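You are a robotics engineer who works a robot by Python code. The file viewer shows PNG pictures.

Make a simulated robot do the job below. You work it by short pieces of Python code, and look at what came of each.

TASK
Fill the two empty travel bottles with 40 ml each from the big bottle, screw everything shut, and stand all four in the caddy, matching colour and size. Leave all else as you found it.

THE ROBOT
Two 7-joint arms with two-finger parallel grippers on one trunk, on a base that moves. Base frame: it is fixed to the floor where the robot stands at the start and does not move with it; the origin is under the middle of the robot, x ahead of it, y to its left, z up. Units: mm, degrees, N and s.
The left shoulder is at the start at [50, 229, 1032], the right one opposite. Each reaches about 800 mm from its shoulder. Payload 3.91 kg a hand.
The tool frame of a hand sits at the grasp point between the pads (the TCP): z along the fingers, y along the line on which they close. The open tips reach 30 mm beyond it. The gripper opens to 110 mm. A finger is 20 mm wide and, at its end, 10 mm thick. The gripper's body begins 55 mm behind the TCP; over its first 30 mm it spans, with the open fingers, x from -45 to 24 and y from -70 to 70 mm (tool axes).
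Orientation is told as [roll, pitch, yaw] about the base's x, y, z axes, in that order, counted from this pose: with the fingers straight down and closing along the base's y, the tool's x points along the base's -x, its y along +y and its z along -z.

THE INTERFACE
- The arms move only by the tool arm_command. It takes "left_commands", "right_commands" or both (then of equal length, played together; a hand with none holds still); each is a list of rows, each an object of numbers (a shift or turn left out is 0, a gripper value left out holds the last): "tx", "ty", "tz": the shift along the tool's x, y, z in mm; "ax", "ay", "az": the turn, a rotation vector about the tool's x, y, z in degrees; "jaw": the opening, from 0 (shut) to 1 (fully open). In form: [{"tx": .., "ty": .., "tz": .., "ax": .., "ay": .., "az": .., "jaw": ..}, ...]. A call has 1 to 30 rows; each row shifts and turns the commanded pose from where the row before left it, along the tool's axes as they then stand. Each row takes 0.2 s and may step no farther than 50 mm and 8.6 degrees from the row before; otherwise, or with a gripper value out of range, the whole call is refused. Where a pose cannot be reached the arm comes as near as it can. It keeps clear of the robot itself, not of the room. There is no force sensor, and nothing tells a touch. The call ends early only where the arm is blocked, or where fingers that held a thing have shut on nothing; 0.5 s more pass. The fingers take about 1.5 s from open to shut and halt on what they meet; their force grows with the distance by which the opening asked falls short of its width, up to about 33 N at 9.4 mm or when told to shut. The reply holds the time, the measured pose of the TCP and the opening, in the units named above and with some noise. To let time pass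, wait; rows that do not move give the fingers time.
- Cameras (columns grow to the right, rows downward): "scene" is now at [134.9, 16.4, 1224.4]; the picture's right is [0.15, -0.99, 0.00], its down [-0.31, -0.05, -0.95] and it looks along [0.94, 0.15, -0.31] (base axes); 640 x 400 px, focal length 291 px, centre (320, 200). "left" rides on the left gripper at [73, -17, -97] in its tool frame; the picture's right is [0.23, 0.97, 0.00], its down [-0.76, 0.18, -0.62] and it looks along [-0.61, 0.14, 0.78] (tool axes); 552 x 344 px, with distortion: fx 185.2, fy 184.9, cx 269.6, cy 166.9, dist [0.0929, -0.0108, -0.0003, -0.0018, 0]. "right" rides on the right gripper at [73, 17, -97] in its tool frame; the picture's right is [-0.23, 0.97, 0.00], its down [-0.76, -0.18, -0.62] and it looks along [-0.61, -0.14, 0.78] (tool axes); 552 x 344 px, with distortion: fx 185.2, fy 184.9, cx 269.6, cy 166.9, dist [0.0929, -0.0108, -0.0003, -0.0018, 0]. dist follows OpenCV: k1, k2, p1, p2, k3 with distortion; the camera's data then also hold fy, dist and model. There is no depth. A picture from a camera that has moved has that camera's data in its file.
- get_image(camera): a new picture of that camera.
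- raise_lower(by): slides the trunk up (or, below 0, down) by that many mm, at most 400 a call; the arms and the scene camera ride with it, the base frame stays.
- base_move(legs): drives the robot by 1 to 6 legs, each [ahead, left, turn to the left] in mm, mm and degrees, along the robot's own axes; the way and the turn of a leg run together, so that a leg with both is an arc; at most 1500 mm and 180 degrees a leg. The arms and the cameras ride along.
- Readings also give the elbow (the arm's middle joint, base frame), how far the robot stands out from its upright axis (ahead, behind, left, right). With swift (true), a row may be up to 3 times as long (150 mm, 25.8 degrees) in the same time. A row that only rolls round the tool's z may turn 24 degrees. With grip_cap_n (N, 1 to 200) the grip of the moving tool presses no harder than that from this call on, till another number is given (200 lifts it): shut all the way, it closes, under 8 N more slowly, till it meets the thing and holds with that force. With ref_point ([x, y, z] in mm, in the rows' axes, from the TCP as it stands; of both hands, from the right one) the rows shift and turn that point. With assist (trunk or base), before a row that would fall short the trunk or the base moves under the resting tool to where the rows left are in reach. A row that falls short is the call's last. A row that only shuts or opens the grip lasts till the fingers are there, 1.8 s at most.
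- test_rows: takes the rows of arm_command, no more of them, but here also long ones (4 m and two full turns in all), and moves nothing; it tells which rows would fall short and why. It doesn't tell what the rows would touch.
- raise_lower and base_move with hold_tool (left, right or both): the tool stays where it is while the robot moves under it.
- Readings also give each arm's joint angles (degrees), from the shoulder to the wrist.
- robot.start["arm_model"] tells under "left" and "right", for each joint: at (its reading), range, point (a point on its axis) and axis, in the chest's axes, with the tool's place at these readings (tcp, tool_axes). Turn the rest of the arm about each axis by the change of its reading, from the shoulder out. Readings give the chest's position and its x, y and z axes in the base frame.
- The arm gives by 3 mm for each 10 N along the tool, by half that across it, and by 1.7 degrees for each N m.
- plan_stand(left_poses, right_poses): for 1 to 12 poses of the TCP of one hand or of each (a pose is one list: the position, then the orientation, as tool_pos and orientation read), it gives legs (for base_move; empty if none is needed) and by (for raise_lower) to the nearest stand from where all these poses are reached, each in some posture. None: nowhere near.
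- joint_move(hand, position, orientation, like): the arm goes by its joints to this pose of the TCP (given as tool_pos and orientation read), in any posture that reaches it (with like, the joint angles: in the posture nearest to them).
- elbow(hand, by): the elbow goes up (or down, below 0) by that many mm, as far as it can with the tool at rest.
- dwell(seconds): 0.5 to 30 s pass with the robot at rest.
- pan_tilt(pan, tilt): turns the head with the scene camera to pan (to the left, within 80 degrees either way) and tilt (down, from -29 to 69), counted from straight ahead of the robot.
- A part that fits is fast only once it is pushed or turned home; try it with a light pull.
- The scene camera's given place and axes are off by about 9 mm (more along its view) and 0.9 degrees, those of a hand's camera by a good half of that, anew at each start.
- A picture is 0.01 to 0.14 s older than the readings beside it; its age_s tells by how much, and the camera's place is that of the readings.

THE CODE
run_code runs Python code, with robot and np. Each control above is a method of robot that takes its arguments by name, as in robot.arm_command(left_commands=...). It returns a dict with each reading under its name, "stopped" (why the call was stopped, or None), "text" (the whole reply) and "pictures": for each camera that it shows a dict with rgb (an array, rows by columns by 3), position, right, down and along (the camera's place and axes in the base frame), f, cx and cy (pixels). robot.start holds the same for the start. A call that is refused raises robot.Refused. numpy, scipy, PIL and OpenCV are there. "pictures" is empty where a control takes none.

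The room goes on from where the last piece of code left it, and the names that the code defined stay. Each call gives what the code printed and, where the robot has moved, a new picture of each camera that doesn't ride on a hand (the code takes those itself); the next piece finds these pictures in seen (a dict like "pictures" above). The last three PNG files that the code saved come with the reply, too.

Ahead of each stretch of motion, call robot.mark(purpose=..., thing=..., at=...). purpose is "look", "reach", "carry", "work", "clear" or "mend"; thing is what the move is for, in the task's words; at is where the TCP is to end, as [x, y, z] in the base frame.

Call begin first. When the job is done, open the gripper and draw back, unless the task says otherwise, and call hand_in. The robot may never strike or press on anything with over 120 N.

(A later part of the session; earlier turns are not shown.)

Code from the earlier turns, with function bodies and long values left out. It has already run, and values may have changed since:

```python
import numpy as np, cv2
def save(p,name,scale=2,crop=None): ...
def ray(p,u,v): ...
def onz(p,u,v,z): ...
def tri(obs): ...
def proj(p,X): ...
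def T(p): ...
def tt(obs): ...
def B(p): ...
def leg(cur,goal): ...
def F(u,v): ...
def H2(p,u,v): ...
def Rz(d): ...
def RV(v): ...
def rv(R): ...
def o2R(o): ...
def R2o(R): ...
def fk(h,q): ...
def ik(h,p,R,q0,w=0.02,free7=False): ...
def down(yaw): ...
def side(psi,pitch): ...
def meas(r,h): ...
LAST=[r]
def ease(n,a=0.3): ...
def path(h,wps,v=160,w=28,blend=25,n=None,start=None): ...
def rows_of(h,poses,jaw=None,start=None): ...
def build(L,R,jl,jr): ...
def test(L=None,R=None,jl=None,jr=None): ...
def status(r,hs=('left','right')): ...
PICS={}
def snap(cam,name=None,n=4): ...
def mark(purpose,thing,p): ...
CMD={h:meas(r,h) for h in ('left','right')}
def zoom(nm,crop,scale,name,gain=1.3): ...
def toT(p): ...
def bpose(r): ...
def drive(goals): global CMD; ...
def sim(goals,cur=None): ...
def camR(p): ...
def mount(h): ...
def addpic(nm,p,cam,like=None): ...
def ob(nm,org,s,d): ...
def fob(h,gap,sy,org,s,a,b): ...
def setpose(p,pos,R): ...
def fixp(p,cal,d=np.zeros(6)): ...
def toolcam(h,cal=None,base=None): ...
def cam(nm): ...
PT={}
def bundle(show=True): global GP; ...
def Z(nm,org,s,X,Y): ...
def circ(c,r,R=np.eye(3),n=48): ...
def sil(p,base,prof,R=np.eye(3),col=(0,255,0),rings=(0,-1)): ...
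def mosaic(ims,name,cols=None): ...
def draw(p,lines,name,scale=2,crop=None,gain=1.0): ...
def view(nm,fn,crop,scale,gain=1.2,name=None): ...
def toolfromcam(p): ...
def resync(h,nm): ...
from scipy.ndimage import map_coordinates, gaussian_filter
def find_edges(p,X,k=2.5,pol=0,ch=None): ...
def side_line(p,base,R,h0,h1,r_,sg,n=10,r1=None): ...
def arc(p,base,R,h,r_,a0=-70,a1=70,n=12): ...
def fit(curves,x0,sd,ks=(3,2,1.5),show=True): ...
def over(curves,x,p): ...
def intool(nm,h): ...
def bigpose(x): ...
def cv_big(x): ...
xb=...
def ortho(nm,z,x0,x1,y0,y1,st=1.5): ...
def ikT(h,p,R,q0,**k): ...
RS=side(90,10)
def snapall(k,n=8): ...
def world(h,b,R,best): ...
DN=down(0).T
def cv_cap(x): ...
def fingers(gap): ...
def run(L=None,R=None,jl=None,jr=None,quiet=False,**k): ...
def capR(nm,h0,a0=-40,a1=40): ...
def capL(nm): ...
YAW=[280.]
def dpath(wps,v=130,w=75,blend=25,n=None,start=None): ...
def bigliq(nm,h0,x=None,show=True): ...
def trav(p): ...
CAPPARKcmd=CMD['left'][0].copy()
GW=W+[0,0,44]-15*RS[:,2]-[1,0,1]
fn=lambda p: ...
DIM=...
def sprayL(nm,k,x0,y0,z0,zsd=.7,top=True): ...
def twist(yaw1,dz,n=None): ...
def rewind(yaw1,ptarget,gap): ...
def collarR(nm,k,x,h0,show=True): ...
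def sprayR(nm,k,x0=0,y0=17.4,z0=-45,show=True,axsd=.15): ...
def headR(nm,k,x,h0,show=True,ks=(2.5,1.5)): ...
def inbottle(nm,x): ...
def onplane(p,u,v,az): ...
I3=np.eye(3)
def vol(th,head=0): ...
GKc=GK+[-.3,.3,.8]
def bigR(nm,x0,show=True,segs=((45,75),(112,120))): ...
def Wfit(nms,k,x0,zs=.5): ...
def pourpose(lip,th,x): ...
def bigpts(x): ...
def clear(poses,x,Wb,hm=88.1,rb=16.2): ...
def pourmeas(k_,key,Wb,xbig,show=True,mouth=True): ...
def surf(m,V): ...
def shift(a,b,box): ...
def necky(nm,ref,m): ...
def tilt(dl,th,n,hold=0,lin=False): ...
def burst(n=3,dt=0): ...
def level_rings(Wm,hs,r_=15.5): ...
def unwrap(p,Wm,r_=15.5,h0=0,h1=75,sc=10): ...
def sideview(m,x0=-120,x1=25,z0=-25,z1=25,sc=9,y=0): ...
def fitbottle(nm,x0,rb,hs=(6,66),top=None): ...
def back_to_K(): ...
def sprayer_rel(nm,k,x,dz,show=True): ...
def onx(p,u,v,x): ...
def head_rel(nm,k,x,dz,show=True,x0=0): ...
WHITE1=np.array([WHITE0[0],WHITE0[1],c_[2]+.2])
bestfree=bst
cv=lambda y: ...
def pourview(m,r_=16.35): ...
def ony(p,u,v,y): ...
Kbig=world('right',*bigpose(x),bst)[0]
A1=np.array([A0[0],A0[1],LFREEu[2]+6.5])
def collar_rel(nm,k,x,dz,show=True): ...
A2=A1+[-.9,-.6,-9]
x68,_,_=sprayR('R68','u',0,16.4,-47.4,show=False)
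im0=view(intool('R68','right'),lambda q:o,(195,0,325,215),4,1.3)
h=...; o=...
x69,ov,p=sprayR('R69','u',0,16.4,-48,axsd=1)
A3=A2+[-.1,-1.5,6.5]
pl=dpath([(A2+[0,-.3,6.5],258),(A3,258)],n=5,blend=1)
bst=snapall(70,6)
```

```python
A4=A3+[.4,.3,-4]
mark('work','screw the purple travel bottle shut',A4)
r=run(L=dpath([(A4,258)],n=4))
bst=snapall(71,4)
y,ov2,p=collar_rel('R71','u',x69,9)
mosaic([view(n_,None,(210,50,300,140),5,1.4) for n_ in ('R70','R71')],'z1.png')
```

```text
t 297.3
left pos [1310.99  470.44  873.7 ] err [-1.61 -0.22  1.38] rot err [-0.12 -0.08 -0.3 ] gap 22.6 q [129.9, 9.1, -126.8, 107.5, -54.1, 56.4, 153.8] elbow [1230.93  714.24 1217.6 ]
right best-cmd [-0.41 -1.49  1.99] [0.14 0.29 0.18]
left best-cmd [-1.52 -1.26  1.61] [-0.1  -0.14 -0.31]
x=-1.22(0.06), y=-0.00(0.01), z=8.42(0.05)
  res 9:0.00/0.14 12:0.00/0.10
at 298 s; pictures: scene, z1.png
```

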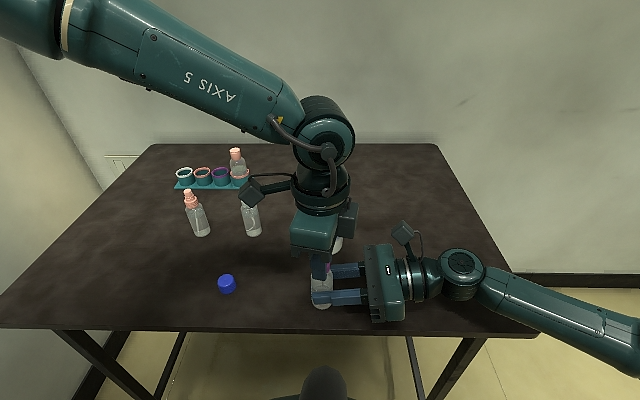

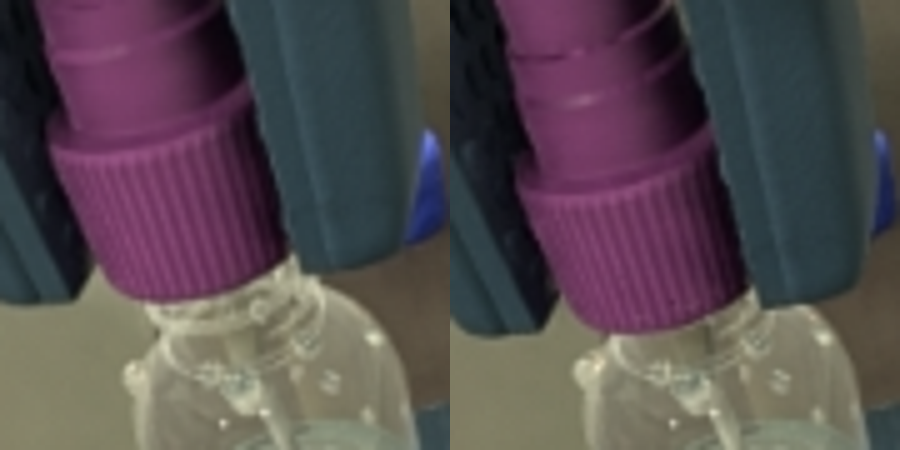

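```python
A5=A4+[.2,0,-3.3];pl=dpath([(A5,258)],n=3);keep=CMD['left'];CMD['left']=pl[-1];pl+=twist(-68,-2.2);CMD['left']=keep
r=run(L=pl)
bst=snapall(72,6);x72,ov,_=sprayR('R72','u',0,16.4,-47.4);h,o=headR('R72','u',x72,116.8,ks=(4,2))
x,_,_=sprayL('L72','u',0,0,-112.4,top=False)
mosaic([view(intool('R72','right'),lambda q:o+ov,(195,0,325,215),4,1.3),view('L72',None,(230,75,310,195),5.5,1.7)],'z1.png')
```

```text
t 303.2
left pos [1311.18  470.19  868.7 ] err [-1.63 -0.48  1.88] rot err [ 0.15  0.17 -0.1 ] gap 22.6 q [101.4, 19.9, -97.1, 107.1, -80.5, 83.9, -160.0] elbow [1285.94  765.97 1088.8 ]
right best-cmd [-0.09 -1.    1.71] [0.21 0.26 0.13]
left best-cmd [-0.78 -1.    2.21] [ 0.11  0.15 -0.1 ]
x=0.04(0.07), y=16.78(0.27), z=-47.99(0.54), ax=0.07(0.17), ay=0.32(0.11), rb=17.00(0.02)
  res 12:-0.06/0.33 8:0.27/0.15 8:-0.12/0.16 8:-0.04/0.08 7:0.11/0.18
h=116.91(0.03)
  res 12:-0.00/0.09
x=-0.69(0.32), y=0.45(0.11), z=-112.45(0.70), rb=16.75(0.15), rh=7.00(0.50)
  res 12:0.01/0.34 8:0.08/0.73 8:-0.03/0.17
at 303 s; pictures: scene, z1.png
```

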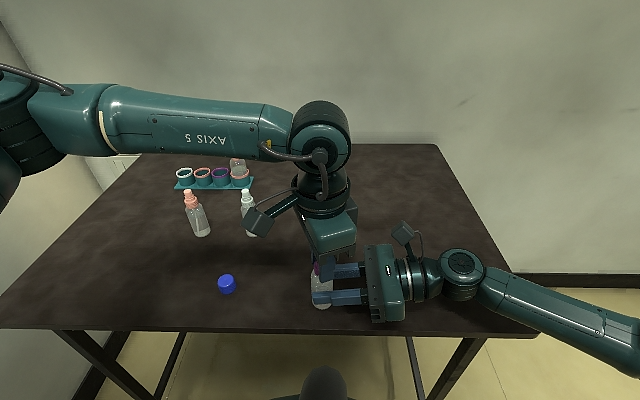

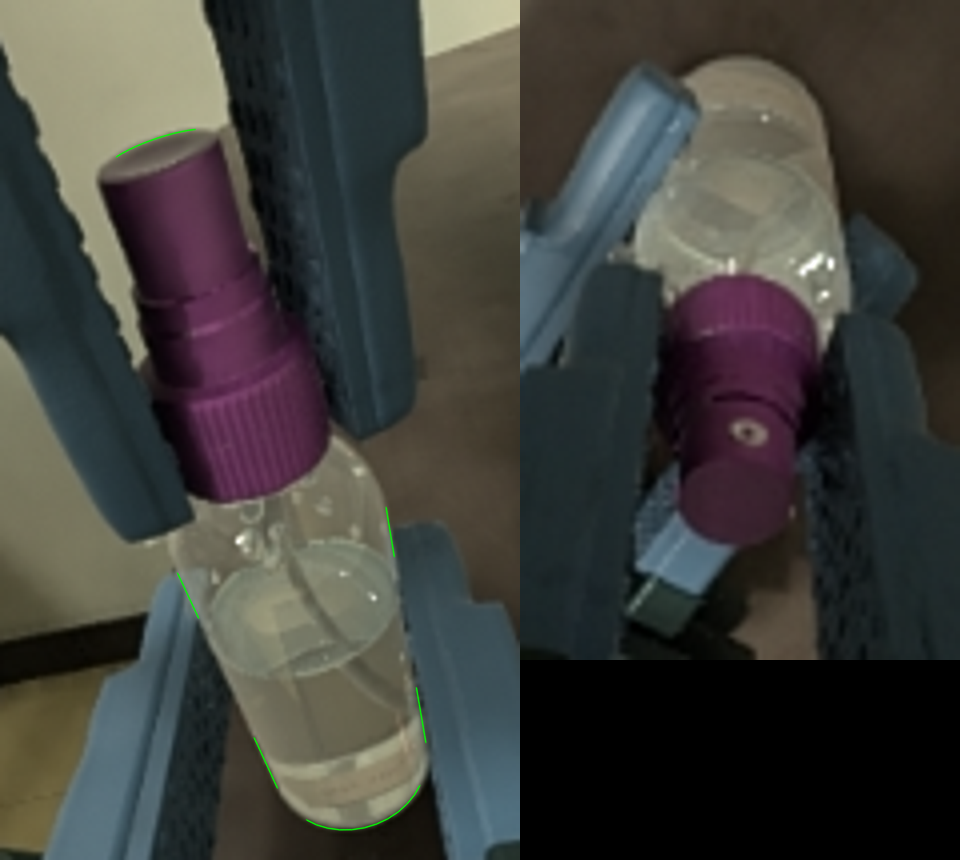

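```python
r=rewind(208,CMD['left'][0]+[0,0,.5],33)
r=run(L=twist(-66,-2.1))
bst=snapall(73,6);x73,ov,_=sprayR('R73','u',0,16.6,-47.8);h,o=headR('R73','u',x73,114.8)
x,_,_=sprayL('L73','u',0,0,-110.4,top=False)
mosaic([view(intool('R73','right'),lambda q:o+ov,(195,0,325,215),4,1.3),view('L73',None,(230,75,310,195),5.5,1.7)],'z1.png')
```

```text
t 307.7
left pos [1310.58  470.41  869.  ] err [-2.23 -0.25  1.68] rot err [-0.13 -0.18 -0.1 ] gap 22.6 q [122.4, 13.3, -119.6, 107.5, -63.1, 63.0, 109.1] elbow [1252.43  737.73 1186.4 ]
t 312.0
left pos [1312.16  470.09  867.7 ] err [-0.65 -0.58  2.48] rot err [-0.17  0.14  0.8 ] gap 22.5 q [101.4, 20.0, -97.5, 107.3, -80.7, 83.3, -157.2] elbow [1281.11  766.29 1086.4 ]
right best-cmd [-0.33 -1.02  0.86] [ 0.26  0.22 -0.84]
left best-cmd [-0.43 -0.88  2.71] [-0.22  0.12  0.78]
x=0.07(0.06), y=16.58(0.26), z=-48.07(0.52), ax=0.05(0.16), ay=0.39(0.11), rb=17.00(0.02)
  res 12:-0.03/0.27 8:0.22/0.16 8:-0.10/0.16 8:-0.02/0.05 7:0.06/0.11
h=115.16(0.03)
  res 11:0.00/0.08
x=-1.51(0.32), y=0.13(0.11), z=-110.45(0.70), rb=16.86(0.14), rh=7.00(0.50)
  res 10:-0.06/0.16 6:0.18/0.49 8:-0.01/0.12
at 312 s; pictures: scene, z1.png
```

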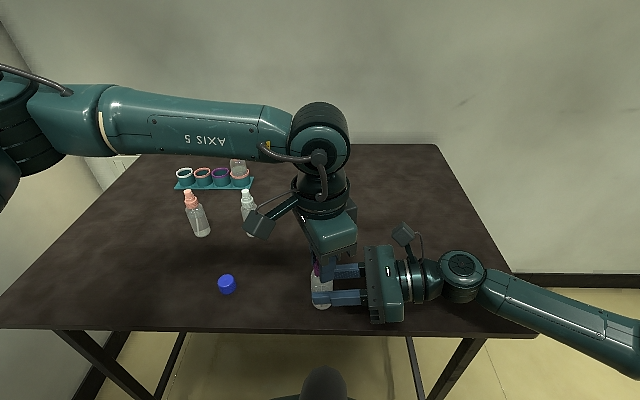

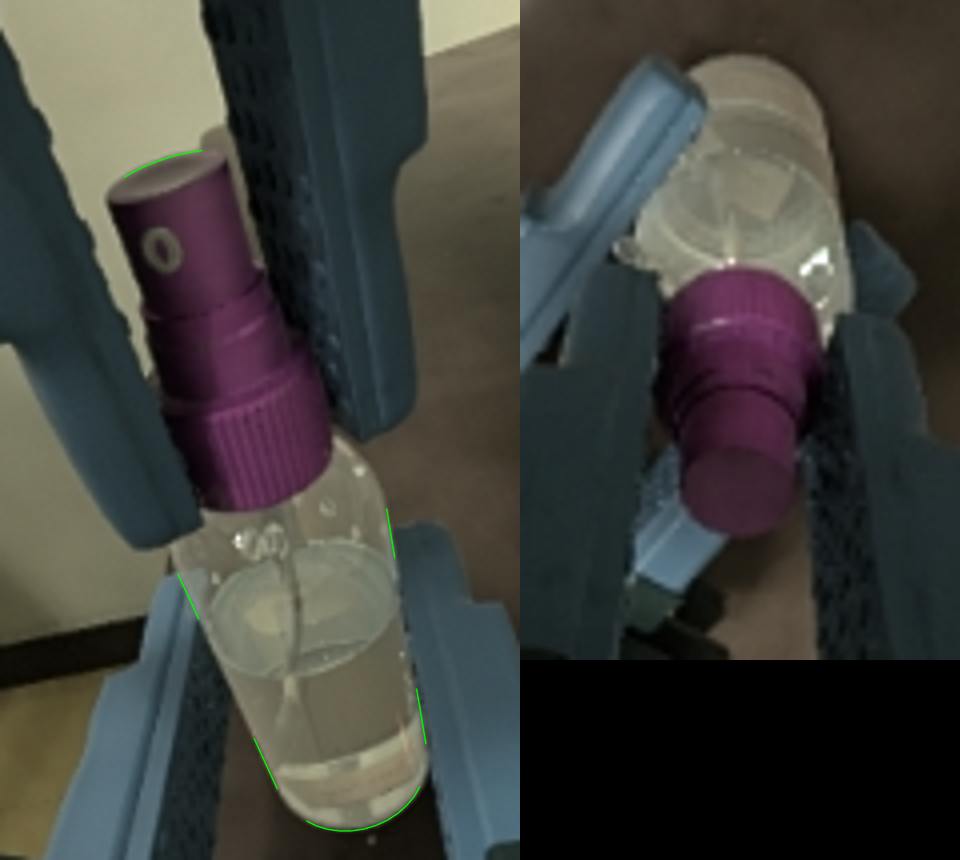

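```python
def rect(nm,base,h0,h1,w=22,sc=11,gain=1.3):
    p=cam(nm);o=p['position']-base;a=np.arctan2(o[1],o[0]);e1=np.array([-np.sin(a),np.cos(a),0])
    H,X=np.meshgrid(np.arange(h1,h0,-1/sc),np.arange(-w,w,1/sc),indexing='ij');uv=proj(p,base+X.ravel()[:,None]*e1+H.ravel()[:,None]*[0,0,1])
    im=np.stack([map_coordinates(p['rgbf'][...,c],[uv[:,1],uv[:,0]],order=3).reshape(H.shape) for c in range(3)],-1)
    im=np.ascontiguousarray(np.clip(im*gain,0,255).astype(np.uint8))
    for h in range(int(h0),int(h1),5):
        y=int((h1-h)*sc);cv2.line(im,(0,y),(14,y),(255,0,0),1);cv2.putText(im,str(h),(16,y+4),0,.4,(255,255,0),1)
    cv2.putText(im,'%s %.0f'%(nm,np.degrees(np.arctan2(o[2]-(h0+h1)/2,np.hypot(*o[:2])))),(60,14),0,.5,(255,255,0),1);return im
bw_=np.array([*PT['wt'][:2],756.5]);bp_=np.array([*PT['pt'][:2],756.5]);bd_=np.array([*PT['dt'][:2],759.5])
mosaic([rect('R16',bw_,60,120,20,10),rect('R27',bp_,60,120,20,10),rect('R28',bp_,60,120,20,10),rect('R9',bw_,60,120,20,10),rect('R9',bp_,60,120,20,10),rect('R28',bd_,45,105,24,10)],'z1.png',3)
```

```text
at 312 s; pictures: z1.png
```

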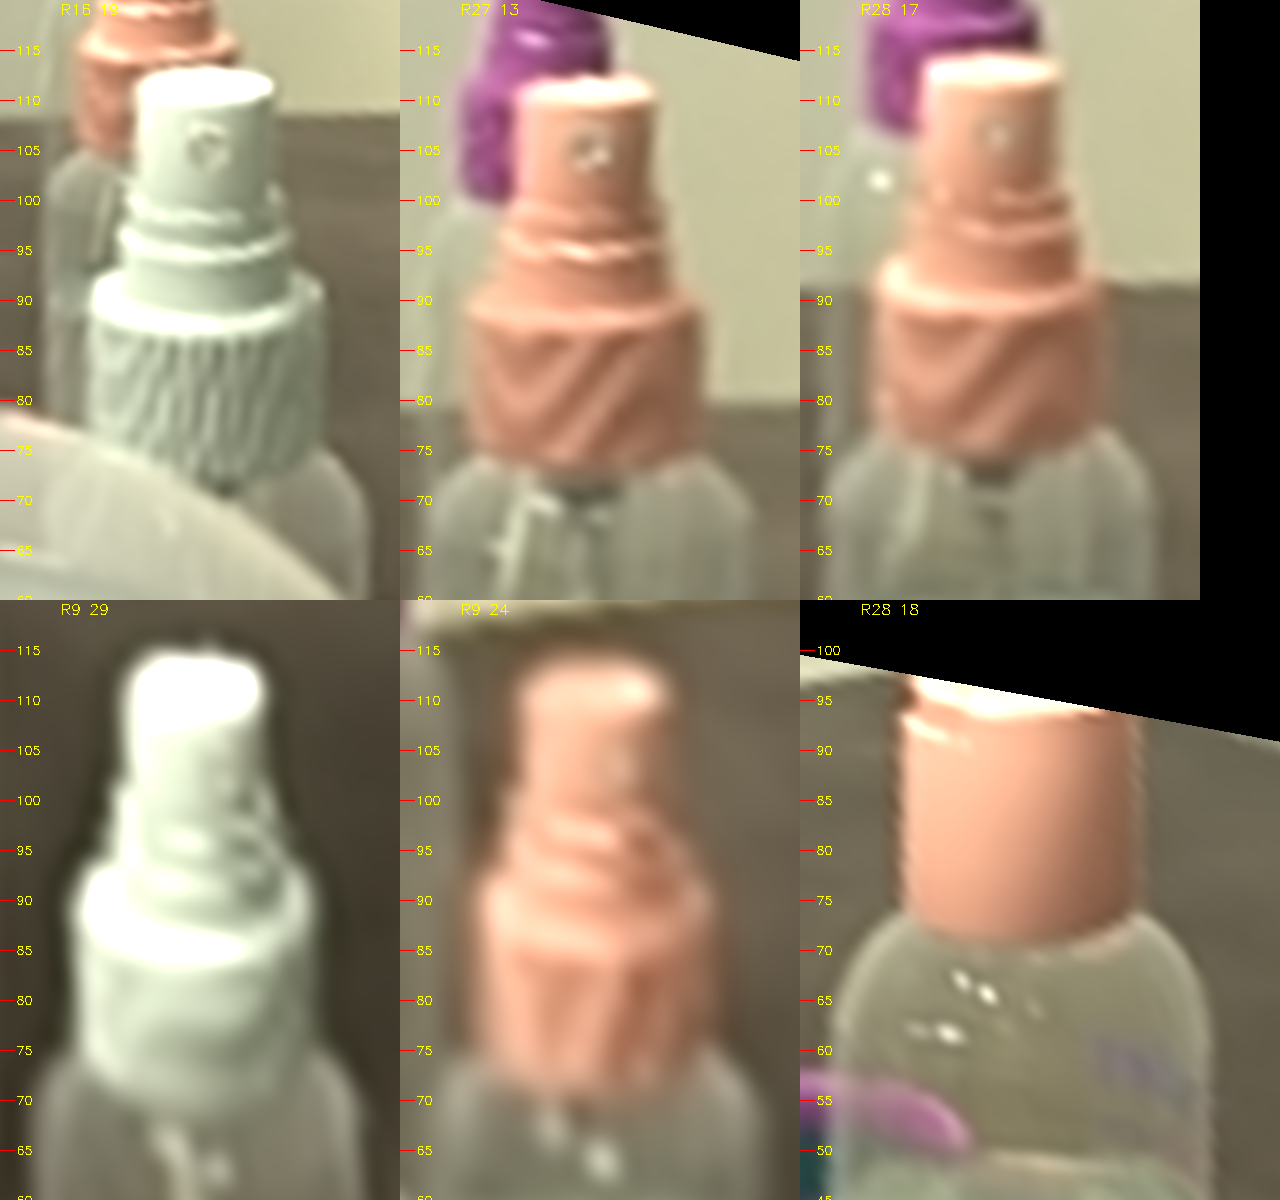

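```python
print(Kbig)
PURP1=CMD['left'][0].copy();PURP1_act=bst['left'][0].copy()
capxy=PICS['L16']['best']['left'][0]
mark('reach','cap of the big bottle',CAPPARKcmd)
CP=np.array([capxy[0]+.8,capxy[1]+1.2,CAPPARKcmd[2]])
pl=[CMD['left']]+dpath([(PURP1+[0,0,58],-55),(PURP1+[10,80,52],30),(CP+[0,0,70],150),(CP+[0,0,32],170)],v=95,w=65,blend=28)
GK4=np.array([Kbig[0]+.2,Kbig[1]-9,GKc[2]])
pr=[CMD['right']]+path('right',[(GW+[0,-72,14],RS),(GK4+[0,-76,6],RS),(GK4,RS)],n=len(pl)-1,blend=35)
test(L=pl,R=pr)
r=run(L=pl,R=pr,jl=44,jr={0:54,5:84},swift=True)
bst=snapall(74,8)
cL=intool('L74','left')
xc=fit(cv_cap,dict(x=0,y=0,z=756.5-bst['left'][0][2],ht=18.3,rt=13.7),dict(x=3,y=3,z=.7))
def bigRlow(nm,x0,show=True):
    p=intool(nm,'right')
    def cv(x):
        b,R=bigpose(x)
        return [(p,side_line(p,b,R,h0,h1,31.87,s),0,1) for s in (1,-1) for h0,h1 in ((15,55),(95,120))]+[(p,side_line(p,b,R,156.5,160.3,11.0,s,n=5),0,1) for s in (1,-1)]+[(p,arc(p,b,R,161.3,11.0,-150,-100,8),0,1)]
    x=fit(cv,dict(x0),dict(x=2,y=3,z=2,ax=.3,ay=.5),ks=(4,2,1.2),show=show);return x,over(cv,x,p),p
x,ov,p=bigRlow('R74',xb)
mosaic([view(cL,lambda q:over(cv_cap,xc,q),(205,85,335,185),4,1.6),view(p,lambda q:ov,(50,0,400,260),2.4,1.2)],'z1.png')
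```

```text
[1438.92  467.03  755.66]
every row is in reach
t 317.2
left pos [1335.69  641.02  821.3 ] err [0.11 1.47 1.5 ] rot err [-0.18  0.13 -0.2 ] gap 44.1 q [114.8, 44.8, -124.0, 117.0, -80.7, 68.2, 57.0] elbow [1209.47  890.01 1120.9 ]
right pos [1437.7   457.15  838.5 ] err [-1.42 -0.88  1.4 ] rot err [0.1  0.15 0.09] gap 84.5 q [55.4, 29.5, -64.9, 78.9, 136.9, -50.2, 98.4] elbow [1197.99   90.43  880.8 ]
right best-cmd [-1.21 -0.12  1.58] [0.07 0.17 0.13]
left best-cmd [0.35 0.21 1.98] [-0.17  0.1  -0.26]
x=0.99(0.22), y=-0.17(0.09), z=-65.27(0.52)
  res 12:-0.06/0.21 11:-0.19/0.43 6:0.08/0.22 6:-0.11/0.07
x=0.58(0.04), y=9.18(0.10), z=-81.40(0.04), ax=-0.39(0.15), ay=-0.36(0.06)
  res 9:-0.09/0.32 10:0.01/0.14 9:0.06/0.30 10:-0.23/0.26 3:-0.49/0.82 4:0.32/0.12 5:-0.00/0.15
at 317 s; pictures: scene, z1.png
```

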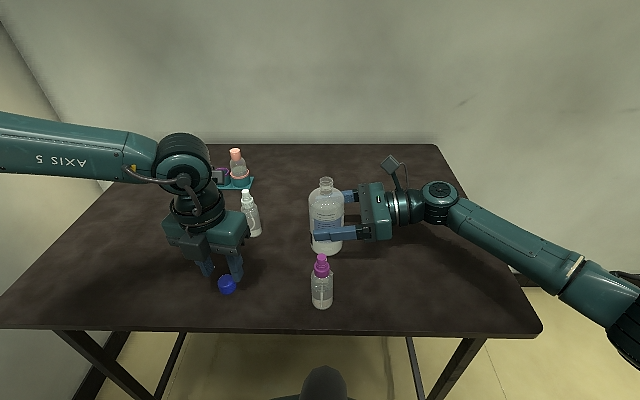

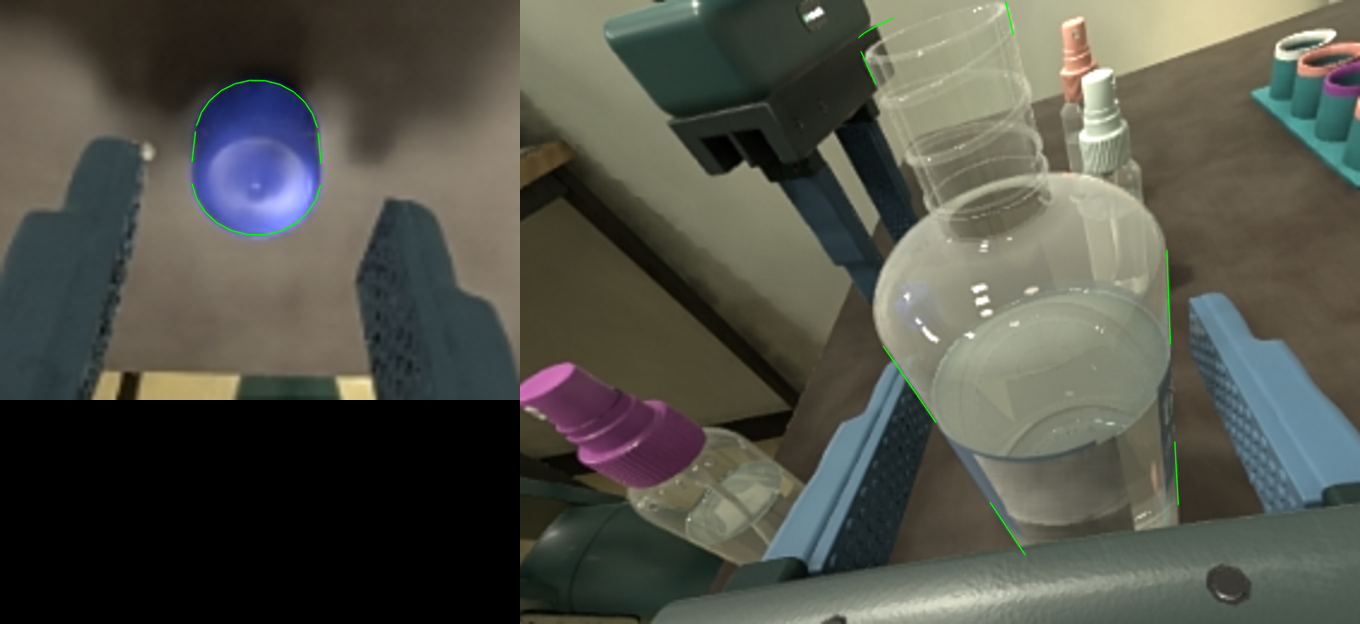

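```python
CP2=CMD['left'][0]+Rz(170)@np.array([xc['x'],xc['y'],xc['z']+33])
pl=dpath([(CP2,170)],v=42);pl+=[pl[-1]]
pr=[(CMD['right'][0]+[.5,0,0],RS)]*len(pl)
r=run(L=pl,R=pr,jl={len(pl)-1:0},jr={len(pl)-1:0})
bst=snapall(75,6)
xb4,ov,p=bigRlow('R75',dict(xb,z=-83.7))
def capL(nm,z=-33):
    p=intool(nm,'left')
    def cv(x):
        b=DN@np.array([x['x'],x['y'],x['z']])
        return [(p,arc(p,b,DN,0,14.17,-65,65),0,1),(p,arc(p,b,DN,18.2,13.7,115,245),0,.5)]
    return fit(cv,dict(x=0,y=0,z=z),dict(x=2,y=2,z=.01))
zc=756.5-bst['left'][0][2];xcl=capL('L75',zc)
assert 26<r['left_finger_gap']<29
bw,Rw=world('right',*bigpose(xb4),bst);MB=bw+Rw[:,2]*161.3;print(MB)
B1=MB+[0,0,5-zc]-Rz(280)@np.array([xcl['x'],0,0])-[-1.5,-.6,2]
pl=dpath([(CP2+[0,0,40],175),([B1[0]-60,B1[1]+90,B1[2]+12],240),(B1+[0,0,16],278),(B1,280)],v=90,w=30,blend=40)
mark('carry','cap of the big bottle',B1)
r=run(L=pl)
bst=snapall(76,10)
def cap_rel(nm,x,h0,show=True):
    p=inbottle(nm,x)
    def cv(y):
        b=np.array([y['x'],y['y'],y['z']])
        return [(p,side_line(p,b,I3,1.5,12,14.15,s,r1=13.98),0,1) for s in (1,-1)]+[(p,arc(p,b,I3,0,14.17,-80,80,20),0,1)]
    y=fit(cv,dict(x=0,y=0,z=h0),dict(x=2,y=3,z=3),ks=(5,2,1.2),show=show);return y,over(cv,y,p),p
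bw,Rw=world('right',*bigpose(xb4),bst);print('kinematic cap-mouth',bst['left'][0]+bst['left'][1]@DN@np.array([xcl['x'],xcl['y'],zc])-(bw+Rw[:,2]*161.3))
mosaic([view('R76',None,(160,0,300,110),4,1.3),view('L76',None,(215,65,325,185),4,1.4),view('S76',None,(305,140,350,215),7,1.3)],'z1.png')
```

```text
t 319.9
left pos [1333.8  638.1  791.6] err [-0.83 -1.8   4.07] rot err [-0.18  0.13 -0.5 ] gap 27.7 q [110.9, 44.0, -125.6, 116.6, -84.9, 65.0, 58.5] elbow [1220.14  887.59 1106.8 ]
right pos [1438.04  456.73  838.5 ] err [-1.57 -1.3   1.4 ] rot err [0.1  0.21 0.08] gap 64.2 q [55.4, 29.5, -64.9, 78.9, 136.9, -50.3, 98.5] elbow [1199.5    89.65  881.1 ]
right best-cmd [-1.37 -0.53  1.63] [0.07 0.21 0.1 ]
left best-cmd [-0.6  -1.61  3.49] [-0.19  0.14 -0.43]
x=0.14(0.04), y=9.01(0.09), z=-83.11(0.08), ax=-0.25(0.14), ay=-0.30(0.06)
  res 9:-0.10/0.21 10:0.14/0.11 9:-0.02/0.32 10:-0.15/0.22 5:-0.71/0.20 4:0.62/0.09 8:-0.02/0.55
x=-0.18(0.09), y=0.16(0.15), z=-34.53(0.01)
  res 12:-0.06/0.43 12:-0.37/0.36
[1438.25  466.75  916.94]
t 324.4
left pos [1438.96  465.23  957.  ] err [-0.82 -1.95  2.54] rot err [ 0.08  0.12 -0.2 ] gap 27.7 q [123.2, 6.1, -121.3, 71.7, -49.4, 78.9, 153.9] elbow [1251.11  698.08 1196.2 ]
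right best-cmd [-1.4  -0.42  1.59] [0.07 0.23 0.15]
left best-cmd [-0.7  -1.83  1.96] [ 0.15  0.12 -0.23]
kinematic cap-mouth [ 0.92 -1.21  5.  ]
at 324 s; pictures: scene, z1.png
```

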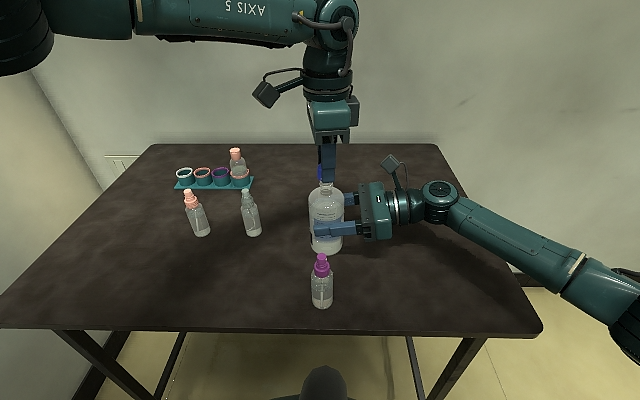

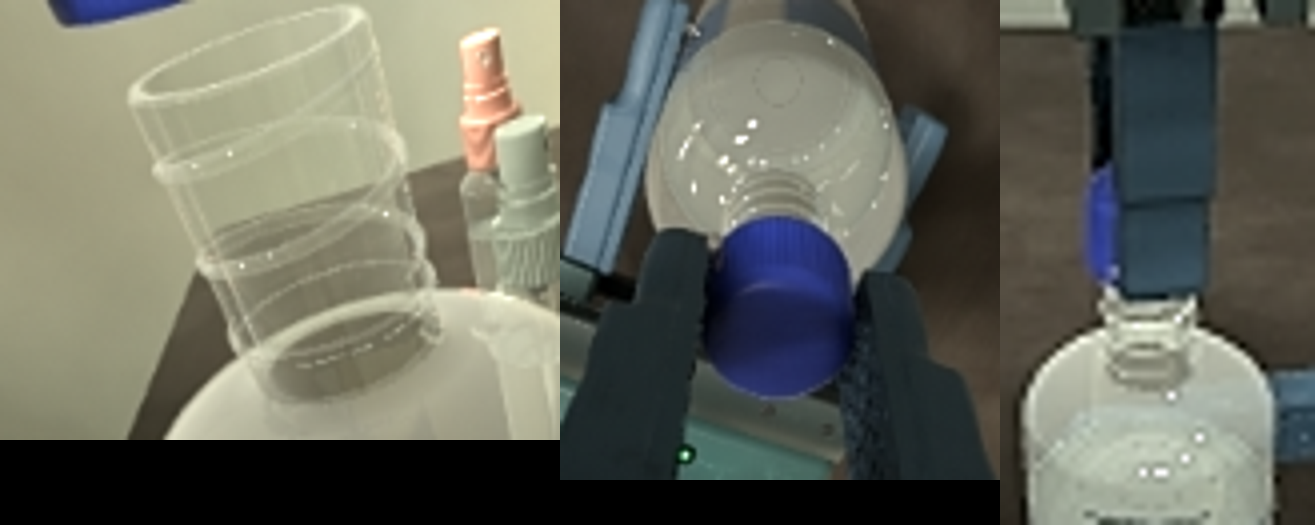

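```python
def capalign(k,base,hc):
    p=cam('S%s'%k);base=np.array(base)
    cv=lambda y:[(p,side_line(p,base+[0,y['y'],0],I3,100,120,y['r'],s),0,1) for s in (1,-1)]+[(p,side_line(p,base+[0,y['y'],0],I3,8,40,y['r'],s),0,1) for s in (1,-1)]
    a=fit(cv,dict(y=0,r=31.9),dict(y=3,r=1),show=False)
    q=dict(p);f_=p['rgbf'];bl=np.clip(f_[...,2]-f_[...,0],0,255)+10;q['rgbf']=np.dstack([bl*bl/200]*3)
    cv2_=lambda y:[(q,side_line(p,base+[0,y['y'],0],I3,hc+3,hc+16,14.1,-1),0,1)]
    b=fit(cv2_,dict(y=a['y']),dict(y=3),ks=(2,1.5),show=False)
    pl_=intool('L%s'%k,'left');t,Q=PICS['L%s'%k]['best']['left'];z0=base[2]-t[2]
    cv3=lambda y:[(pl_,arc(pl_,DN@np.array([y['x'],y['y'],z0]),DN,122,y['r'],*a_),0,1) for a_ in ((65,110),(-110,-65))]
    c3=fit(cv3,dict(x=0,y=0,r=31.9),dict(x=.01,y=3,r=1),show=False)
    print(k,'scene cap-body y %.2f'%(b['y']-a['y']),'| L body y %.2f r %.2f'%(c3['y'],c3['r']))
capalign(12,[1441,469.5,756],147.7);capalign(15,[1441,469.5,756],152.3);capalign(76,bw,166.3)
capL('L76',zc)
def neckL(k,base):
    p=intool('L%s'%k,'left');t,Q=PICS['L%s'%k]['best']['left'];z0=base[2]-t[2]
    return view(p,lambda q:[(arc(p,DN@np.array([0,0,z0]),DN,h,r_,-90,90),(255,0,0)) for h,r_ in ((137,12),(161.3,11))],(245,98,295,138),11,1.4)
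mosaic([neckL(15,[0,0,756]),neckL(76,bw)],'z1.png')
```

```text
12 scene cap-body y -0.68 | L body y 0.01 r 31.57
15 scene cap-body y 0.50 | L body y -0.61 r 31.67
76 scene cap-body y 0.66 | L body y -0.50 r 31.50
x=0.00(0.09), y=0.12(0.13), z=-34.53(0.01)
  res 11:0.00/0.18 12:-0.23/0.37
at 324 s; pictures: z1.png
```

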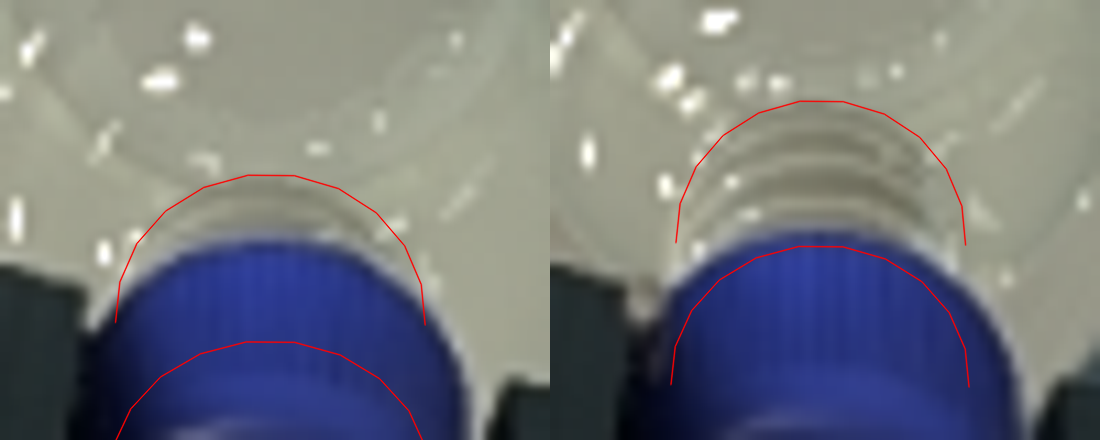

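```python
B2=B1+[-.7,.2,-8.5]
mark('work','screw the big bottle shut',B2)
r=run(L=dpath([(B1+[-.7,.2,-3],280),(B2,280)],n=5,blend=2))
bst=snapall(77,6)
y,ov,p=cap_rel('R77',xb4,158)
view(p,lambda q:ov,(160,0,300,110),5,1.3,'z1.png');
```

```text
t 325.6
left pos [1439.32  466.4   948.4 ] err [ 0.24 -0.98  2.44] rot err [ 0.08  0.12 -0.3 ] gap 27.7 q [122.6, 6.2, -121.7, 72.6, -49.9, 77.8, 154.3] elbow [1251.93  697.19 1190.9 ]
right best-cmd [-1.41 -0.43  1.59] [0.07 0.23 0.15]
left best-cmd [ 0.2  -1.18  2.47] [ 0.06  0.1  -0.34]
x=-0.26(0.07), y=0.82(0.25), z=158.36(0.06)
  res 2:-0.08/0.05 6:0.22/0.42 20:0.04/0.17
at 326 s; pictures: scene, z1.png
```

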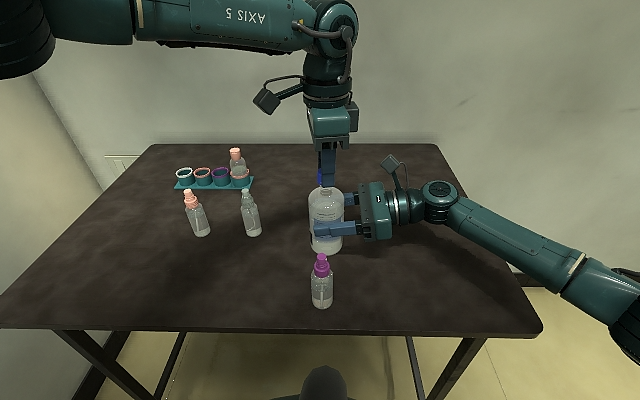

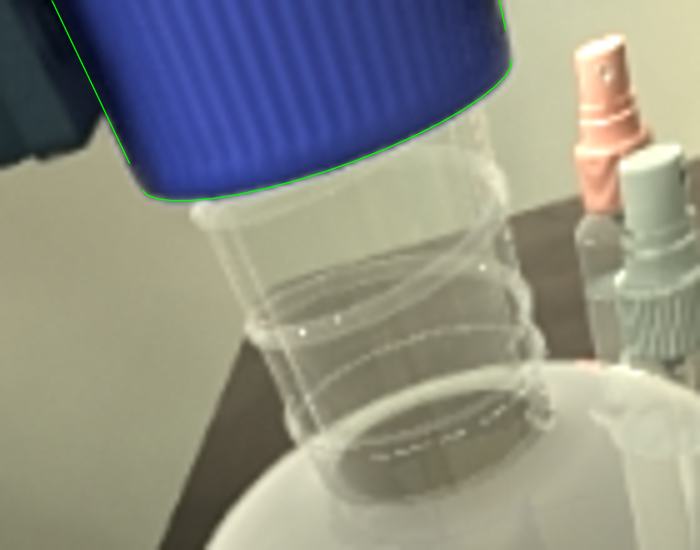

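```python
p0=CMD['left'][0].copy()
mark('work','cap of the big bottle',p0+[0,0,-12.5])
ps=dpath([(p0+[0,0,-9.8],280)],n=3)
CMD_save=CMD['left']
CMD['left']=ps[-1]
ps2=twist(-50,-2.5)
CMD['left']=CMD_save
print(len(ps+ps2))
r=run(L=ps+ps2)
best=snapall(78)
y,ov,p=cap_rel('R78',xb4,146.5)
```

```text
27
t 331.3
left pos [1438.09  467.58  936.6 ] err [-0.99  0.2   2.94] rot err [-0.09 -0.21  0.  ] gap 27.7 q [102.5, 12.2, -91.3, 73.7, -78.7, 94.5, -166.1] elbow [1287.76  726.08 1099.6 ]
right best-cmd [-1.69 -0.2   1.64] [0.07 0.23 0.21]
left best-cmd [-0.45 -1.12  3.06] [-0.13 -0.23  0.02]
x=0.24(0.06), y=-0.85(0.33), z=147.13(0.13)
  res 10:0.01/0.57 1:-0.05/0.00 18:0.06/0.33
at 331 s; pictures: scene
```

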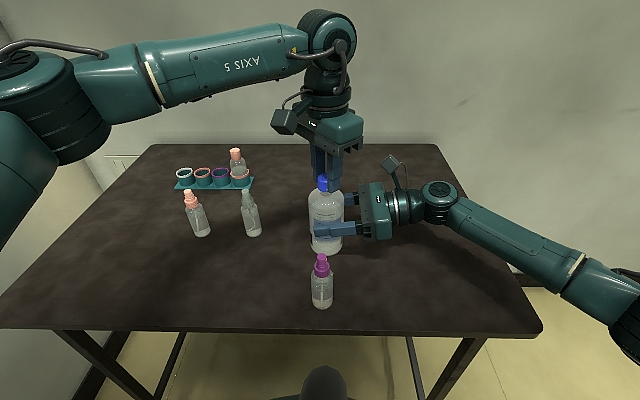

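```python
r=rewind(270,CMD['left'][0]+[0,0,1.0],38)
r=run(L=twist(-50,-2.5))
best=snapall(79)
y,ov,p=cap_rel('R79',xb4,144.6)
status(r)
im=draw(p,ov,None,4,(150,60,400,300),1.3) if False else None
```

```text
t 336.2
left pos [1438.02  466.51  939.6 ] err [-1.06 -0.87  4.94] rot err [-0.1  0.  -0.1] gap 26.9 q [121.1, 6.7, -120.8, 73.3, -51.7, 77.1, 145.5] elbow [1257.59  701.45 1183.9 ]
t 341.1
left pos [1438.06  467.04  937.3 ] err [-1.02 -0.34  5.14] rot err [ 0.14 -0.01  1.  ] gap 27.7 q [102.3, 12.1, -90.9, 73.5, -79.0, 95.2, -165.0] elbow [1290.72  725.04 1096.7 ]
right best-cmd [ 0.07 -1.36  1.63] [ 0.17  0.01 -1.12]
left best-cmd [-0.87 -0.43  5.43] [0.12 0.03 1.08]
x=0.25(0.07), y=1.30(0.34), z=144.81(0.14)
  res 10:-0.18/0.53 1:0.21/0.00 19:0.05/0.18
left pos [1438.06  467.04  937.3 ] err [-1.02 -0.34  5.14] rot err [ 0.14 -0.01  1.  ] gap 27.7 q [102.3, 12.1, -90.9, 73.5, -79.0, 95.2, -165.0] elbow [1290.72  725.04 1096.7 ]
right pos [1439.34  456.63  838.7 ] err [-0.28 -1.4   1.6 ] rot err [ 0.2 -0.  -1.1] gap 63.5 q [56.0, 30.5, -66.3, 80.0, 138.1, -48.0, 98.1] elbow [1196.92   83.03  883.3 ]
at 341 s; pictures: scene
```

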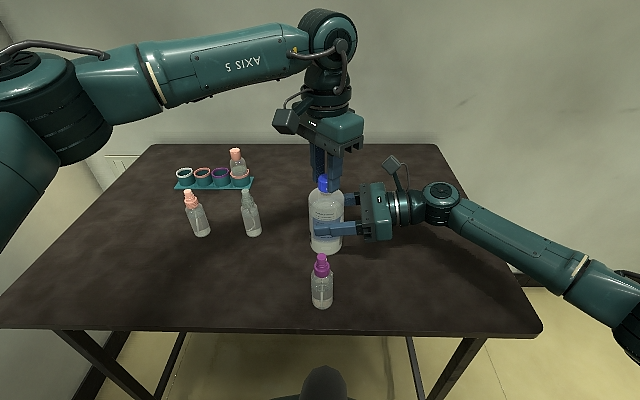

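```python
print([k for k in PICS if k.startswith('R')])
ims=[view(n,None,(100,0,480,344),1.6,1.3) for n in ('R78','R79')]
ims+=[view(n,None,(280,160,380,270),5,1.3) for n in ('S78','S79')]
mosaic(ims,'a.png',2)
```

```text
['R0', 'R1', 'R2', 'R4', 'R5', 'Rs', 'R6', 'R7', 'R8', 'R9', 'R10', 'R11', 'R12', 'R13', 'R14', 'R15', 'R16', 'R17', 'R18', 'R19', 'R20', 'R21', 'R22', 'R23', 'R24', 'R25', 'R26', 'R27', 'R28', 'R29', 'R30', 'R31', 'R32', 'R33', 'R34', 'R35', 'R36', 'R37', 'R37b', 'R38', 'R39', 'R40', 'R41', 'R42', 'R43', 'R44', 'R45', 'R46', 'R47', 'R48', 'R49', 'R50', 'R51', 'R52', 'R53', 'R54', 'R55', 'R56', 'R57', 'R58', 'R59', 'R60', 'R61', 'R62', 'R63', 'R64', 'R65', 'R66', 'R67', 'R68', 'R69', 'R70', 'R71', 'R72', 'R73', 'R74', 'R75', 'R76', 'R77', 'R78', 'R79']
at 341 s; pictures: a.png
```

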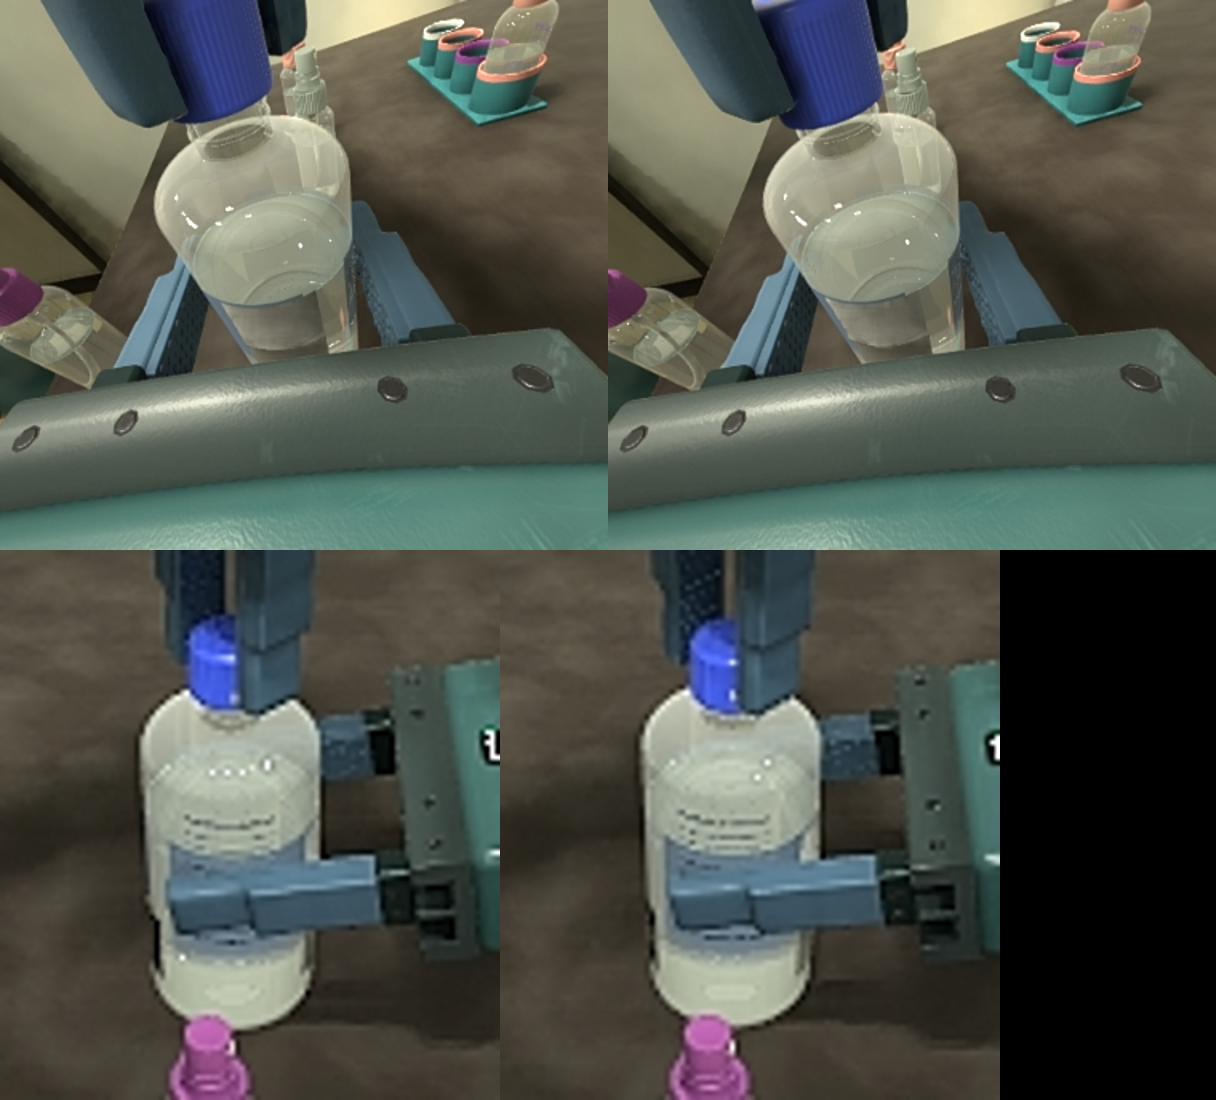

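```python
print(PURP1,PURP1_act,WHITE1,DIM,PT)
p0=CMD['left'][0].copy()
pu=np.array(PURP1[0] if isinstance(PURP1,tuple) else PURP1,float)
mark('clear','cap of the big bottle',p0+[0,0,26])
r=run(L=[(p0+[0,0,2],CMD['left'][1])],jl={0:46},quiet=True)
mark('reach','purple travel bottle',pu)
ps=dpath([(p0+[0,0,30],-50),([pu[0]+15,pu[1],p0[2]+22],-32),([pu[0],pu[1],906],-30)],v=120,w=30,blend=22)
r=run(L=ps)
best=snapall(80)
z0=756.5-best['left'][0][2]
x,ov,p=sprayL('L80','u',0,0,z0)
print(z0, CMD['left'][0]+Rz(YAW[0])@[x['x'],x['y'],x['z']+110.2])
mosaic([draw(p,ov,None,3,(150,60,400,300),1.3)],'a.png')
```

```text
[1312.8   470.66  865.22] [1312.38  469.79  867.93] [1471.56  622.1   863.3 ] {'w': {'rb': 16.15, 'top': 111.0, 'rh': 6.9, 'c0': 76.3, 'c1': 90, 'rc': 11.5, 'hm': 88.1, 'rm': 8.75}, 'p': {'rb': 16, 'top': 111.3, 'rh': 6.9, 'c0': 74.5, 'c1': 90, 'rc': 11.5}, 'u': {'rb': 17.0, 'top': 114.4, 'rh': 7.0, 'c0': 79.3, 'c1': 92.4, 'rc': 11.6, 'hm': 90.1, 'rm': 8.6}} {'BR': array([1675.45,  666.01,  759.94]), 'FL': array([1620.49,  861.39,  758.88]), 'FR': array([1622.81,  666.22,  759.45]), 'b1': array([-567.97,  431.7 ,  820.16]), 'b2': array([-568.87,  501.51,  825.1 ]), 'dt': array([1649.63,  691.96,  854.05]), 'pr': array([1647.44,  788.72,  790.25]), 'pt': array([1469.04,  731.66,  867.2 ]), 's1': array([-394.65,  556.08,  804.64]), 's2': array([-484.7 ,  555.58,  804.26]), 's3': array([-483.05,  369.51,  803.66]), 's4': array([-392.88,  370.91,  803.42]), 'ur': array([1647.45,  741.89,  790.81]), 'ut': array([1467.98,  841.72,  870.22]), 'wr': array([1647.42,  834.76,  789.92]), 'wt': array([1470.11,  622.1 ,  867.31])}
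t 343.6
left pos [1312.41  470.27  910.3 ] err [-0.39 -0.39  4.3 ] rot err [-0.05 -0.09 -0.1 ] gap 46.7 q [103.3, 20.0, -92.0, 106.2, -77.3, 89.2, -122.2] elbow [1278.35  769.28 1099.7 ]
right best-cmd [-0.78 -0.23  1.78] [0.12 0.22 0.1 ]
left best-cmd [-1.22 -1.07  4.4 ] [-0.01 -0.07 -0.06]
x=0.02(0.32), y=1.00(0.10), z=-153.58(0.71), rb=17.18(0.13), rh=7.10(0.19)
  res 12:-0.07/0.12 8:0.05/0.10 8:-0.02/0.14 12:-0.01/0.12
-153.90151102884147 [1313.32  471.52  862.62]
at 344 s; pictures: scene, a.png
```

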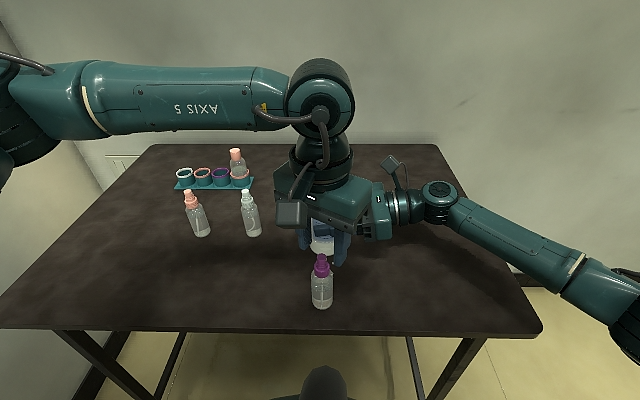

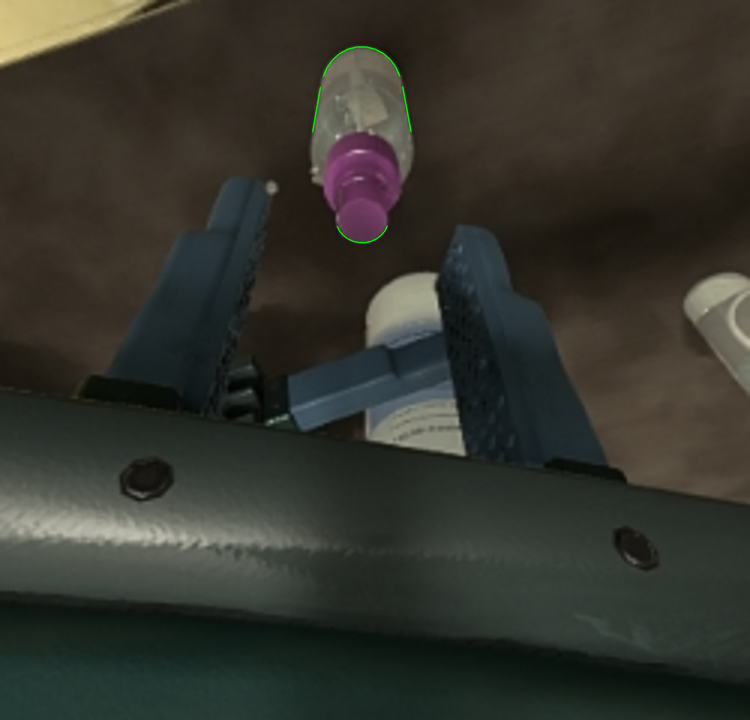

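```python
g=CMD['left'][0]+Rz(YAW[0])@[x['x'],x['y'],x['z']+110.2]
mark('reach','purple travel bottle',g)
ps=dpath([(g,-30)],v=70);ps+=[ps[-1]]
r=run(L=ps,jl={0:38,len(ps)-1:0})
best=snapall(81)
xu,ov,p=sprayL('L81','u',0,0,756.5-best['left'][0][2])
mosaic([draw(p,ov,None,3,(150,60,400,300),1.3)],'a.png')
b=bpose(LAST[0]);print(b)
rf=lambda v,b=None:(lambda b:np.r_[b[:2],0]+Rz(b[2])@np.array(v,float))(bpose(LAST[0]) if b is None else b)
pr=CMD['right'][0]
CARRY=(rf([470,-170,985]),side(b[2]+55,10))
psR=path('right',[(pr+[0,-10,45],RS),CARRY],n=11)
test(R=psR)
y0=YAW[0];psL=dpath([(g+[0,0,70],-25),([1345,570,1000],30)],n=11,w=30,blend=40);YAW[0]=y0
test(L=psL)
print(CARRY[0]);print(np.array([np.r_[a[0],c[0]] for a,c in zip(psL,psR)]))
print({k:v for k,v in LAST[0].items() if 'chest' in k or 'stand' in k})
```

```text
t 345.5
left pos [1312.1   470.59  866.  ] err [-1.22 -0.92  3.38] rot err [-0.05 -0.09 -0.2 ] gap 22.1 q [99.1, 20.2, -95.3, 107.4, -82.6, 85.5, -121.6] elbow [1286.68  771.15 1078.4 ]
right best-cmd [-0.79 -0.19  1.77] [0.01 0.2  0.11]
left best-cmd [-1.09 -0.67  3.52] [ 0.04 -0.08 -0.23]
x=-0.36(0.39), y=-0.30(0.11), z=-108.92(0.88), rb=17.09(0.14), rh=6.54(0.40)
  res 12:-0.07/0.11 8:-0.02/0.15 8:-0.11/0.11 9:-0.14/0.71
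[929.43 463.92  -2.1 ]
every row is in reach
every row is in reach
[1392.89  276.81  985.  ]
[[1313.32  471.52  868.11 1439.62  457.03  841.59]
 [1313.32  471.52  886.54 1439.62  453.69  856.64]
 [1313.79  472.99  917.38 1438.13  443.64  880.62]
 [1316.86  482.52  939.58 1432.05  420.33  898.75]
 [1321.94  498.32  950.96 1424.89  394.09  914.52]
 [1327.1   514.36  961.93 1417.73  367.85  930.29]
 [1332.26  530.39  972.9  1410.57  341.61  946.06]
 [1337.41  546.4   983.85 1403.42  315.42  961.79]
 [1341.84  560.17  993.28 1397.28  292.89  975.34]
 [1344.28  567.75  998.46 1393.89  280.49  982.79]
 [1345.    570.   1000.   1392.89  276.81  985.  ]]
{'stands out': [569.0, 295.0, 371.0, 441.0], 'chest position': [155.5, -1028.1, 1032.0], 'chest axes': [[-0.3436, -0.9391, 0.0], [0.9391, -0.3436, 0.0], [0.0, 0.0, 1.0]]}
at 346 s; pictures: scene, a.png
```

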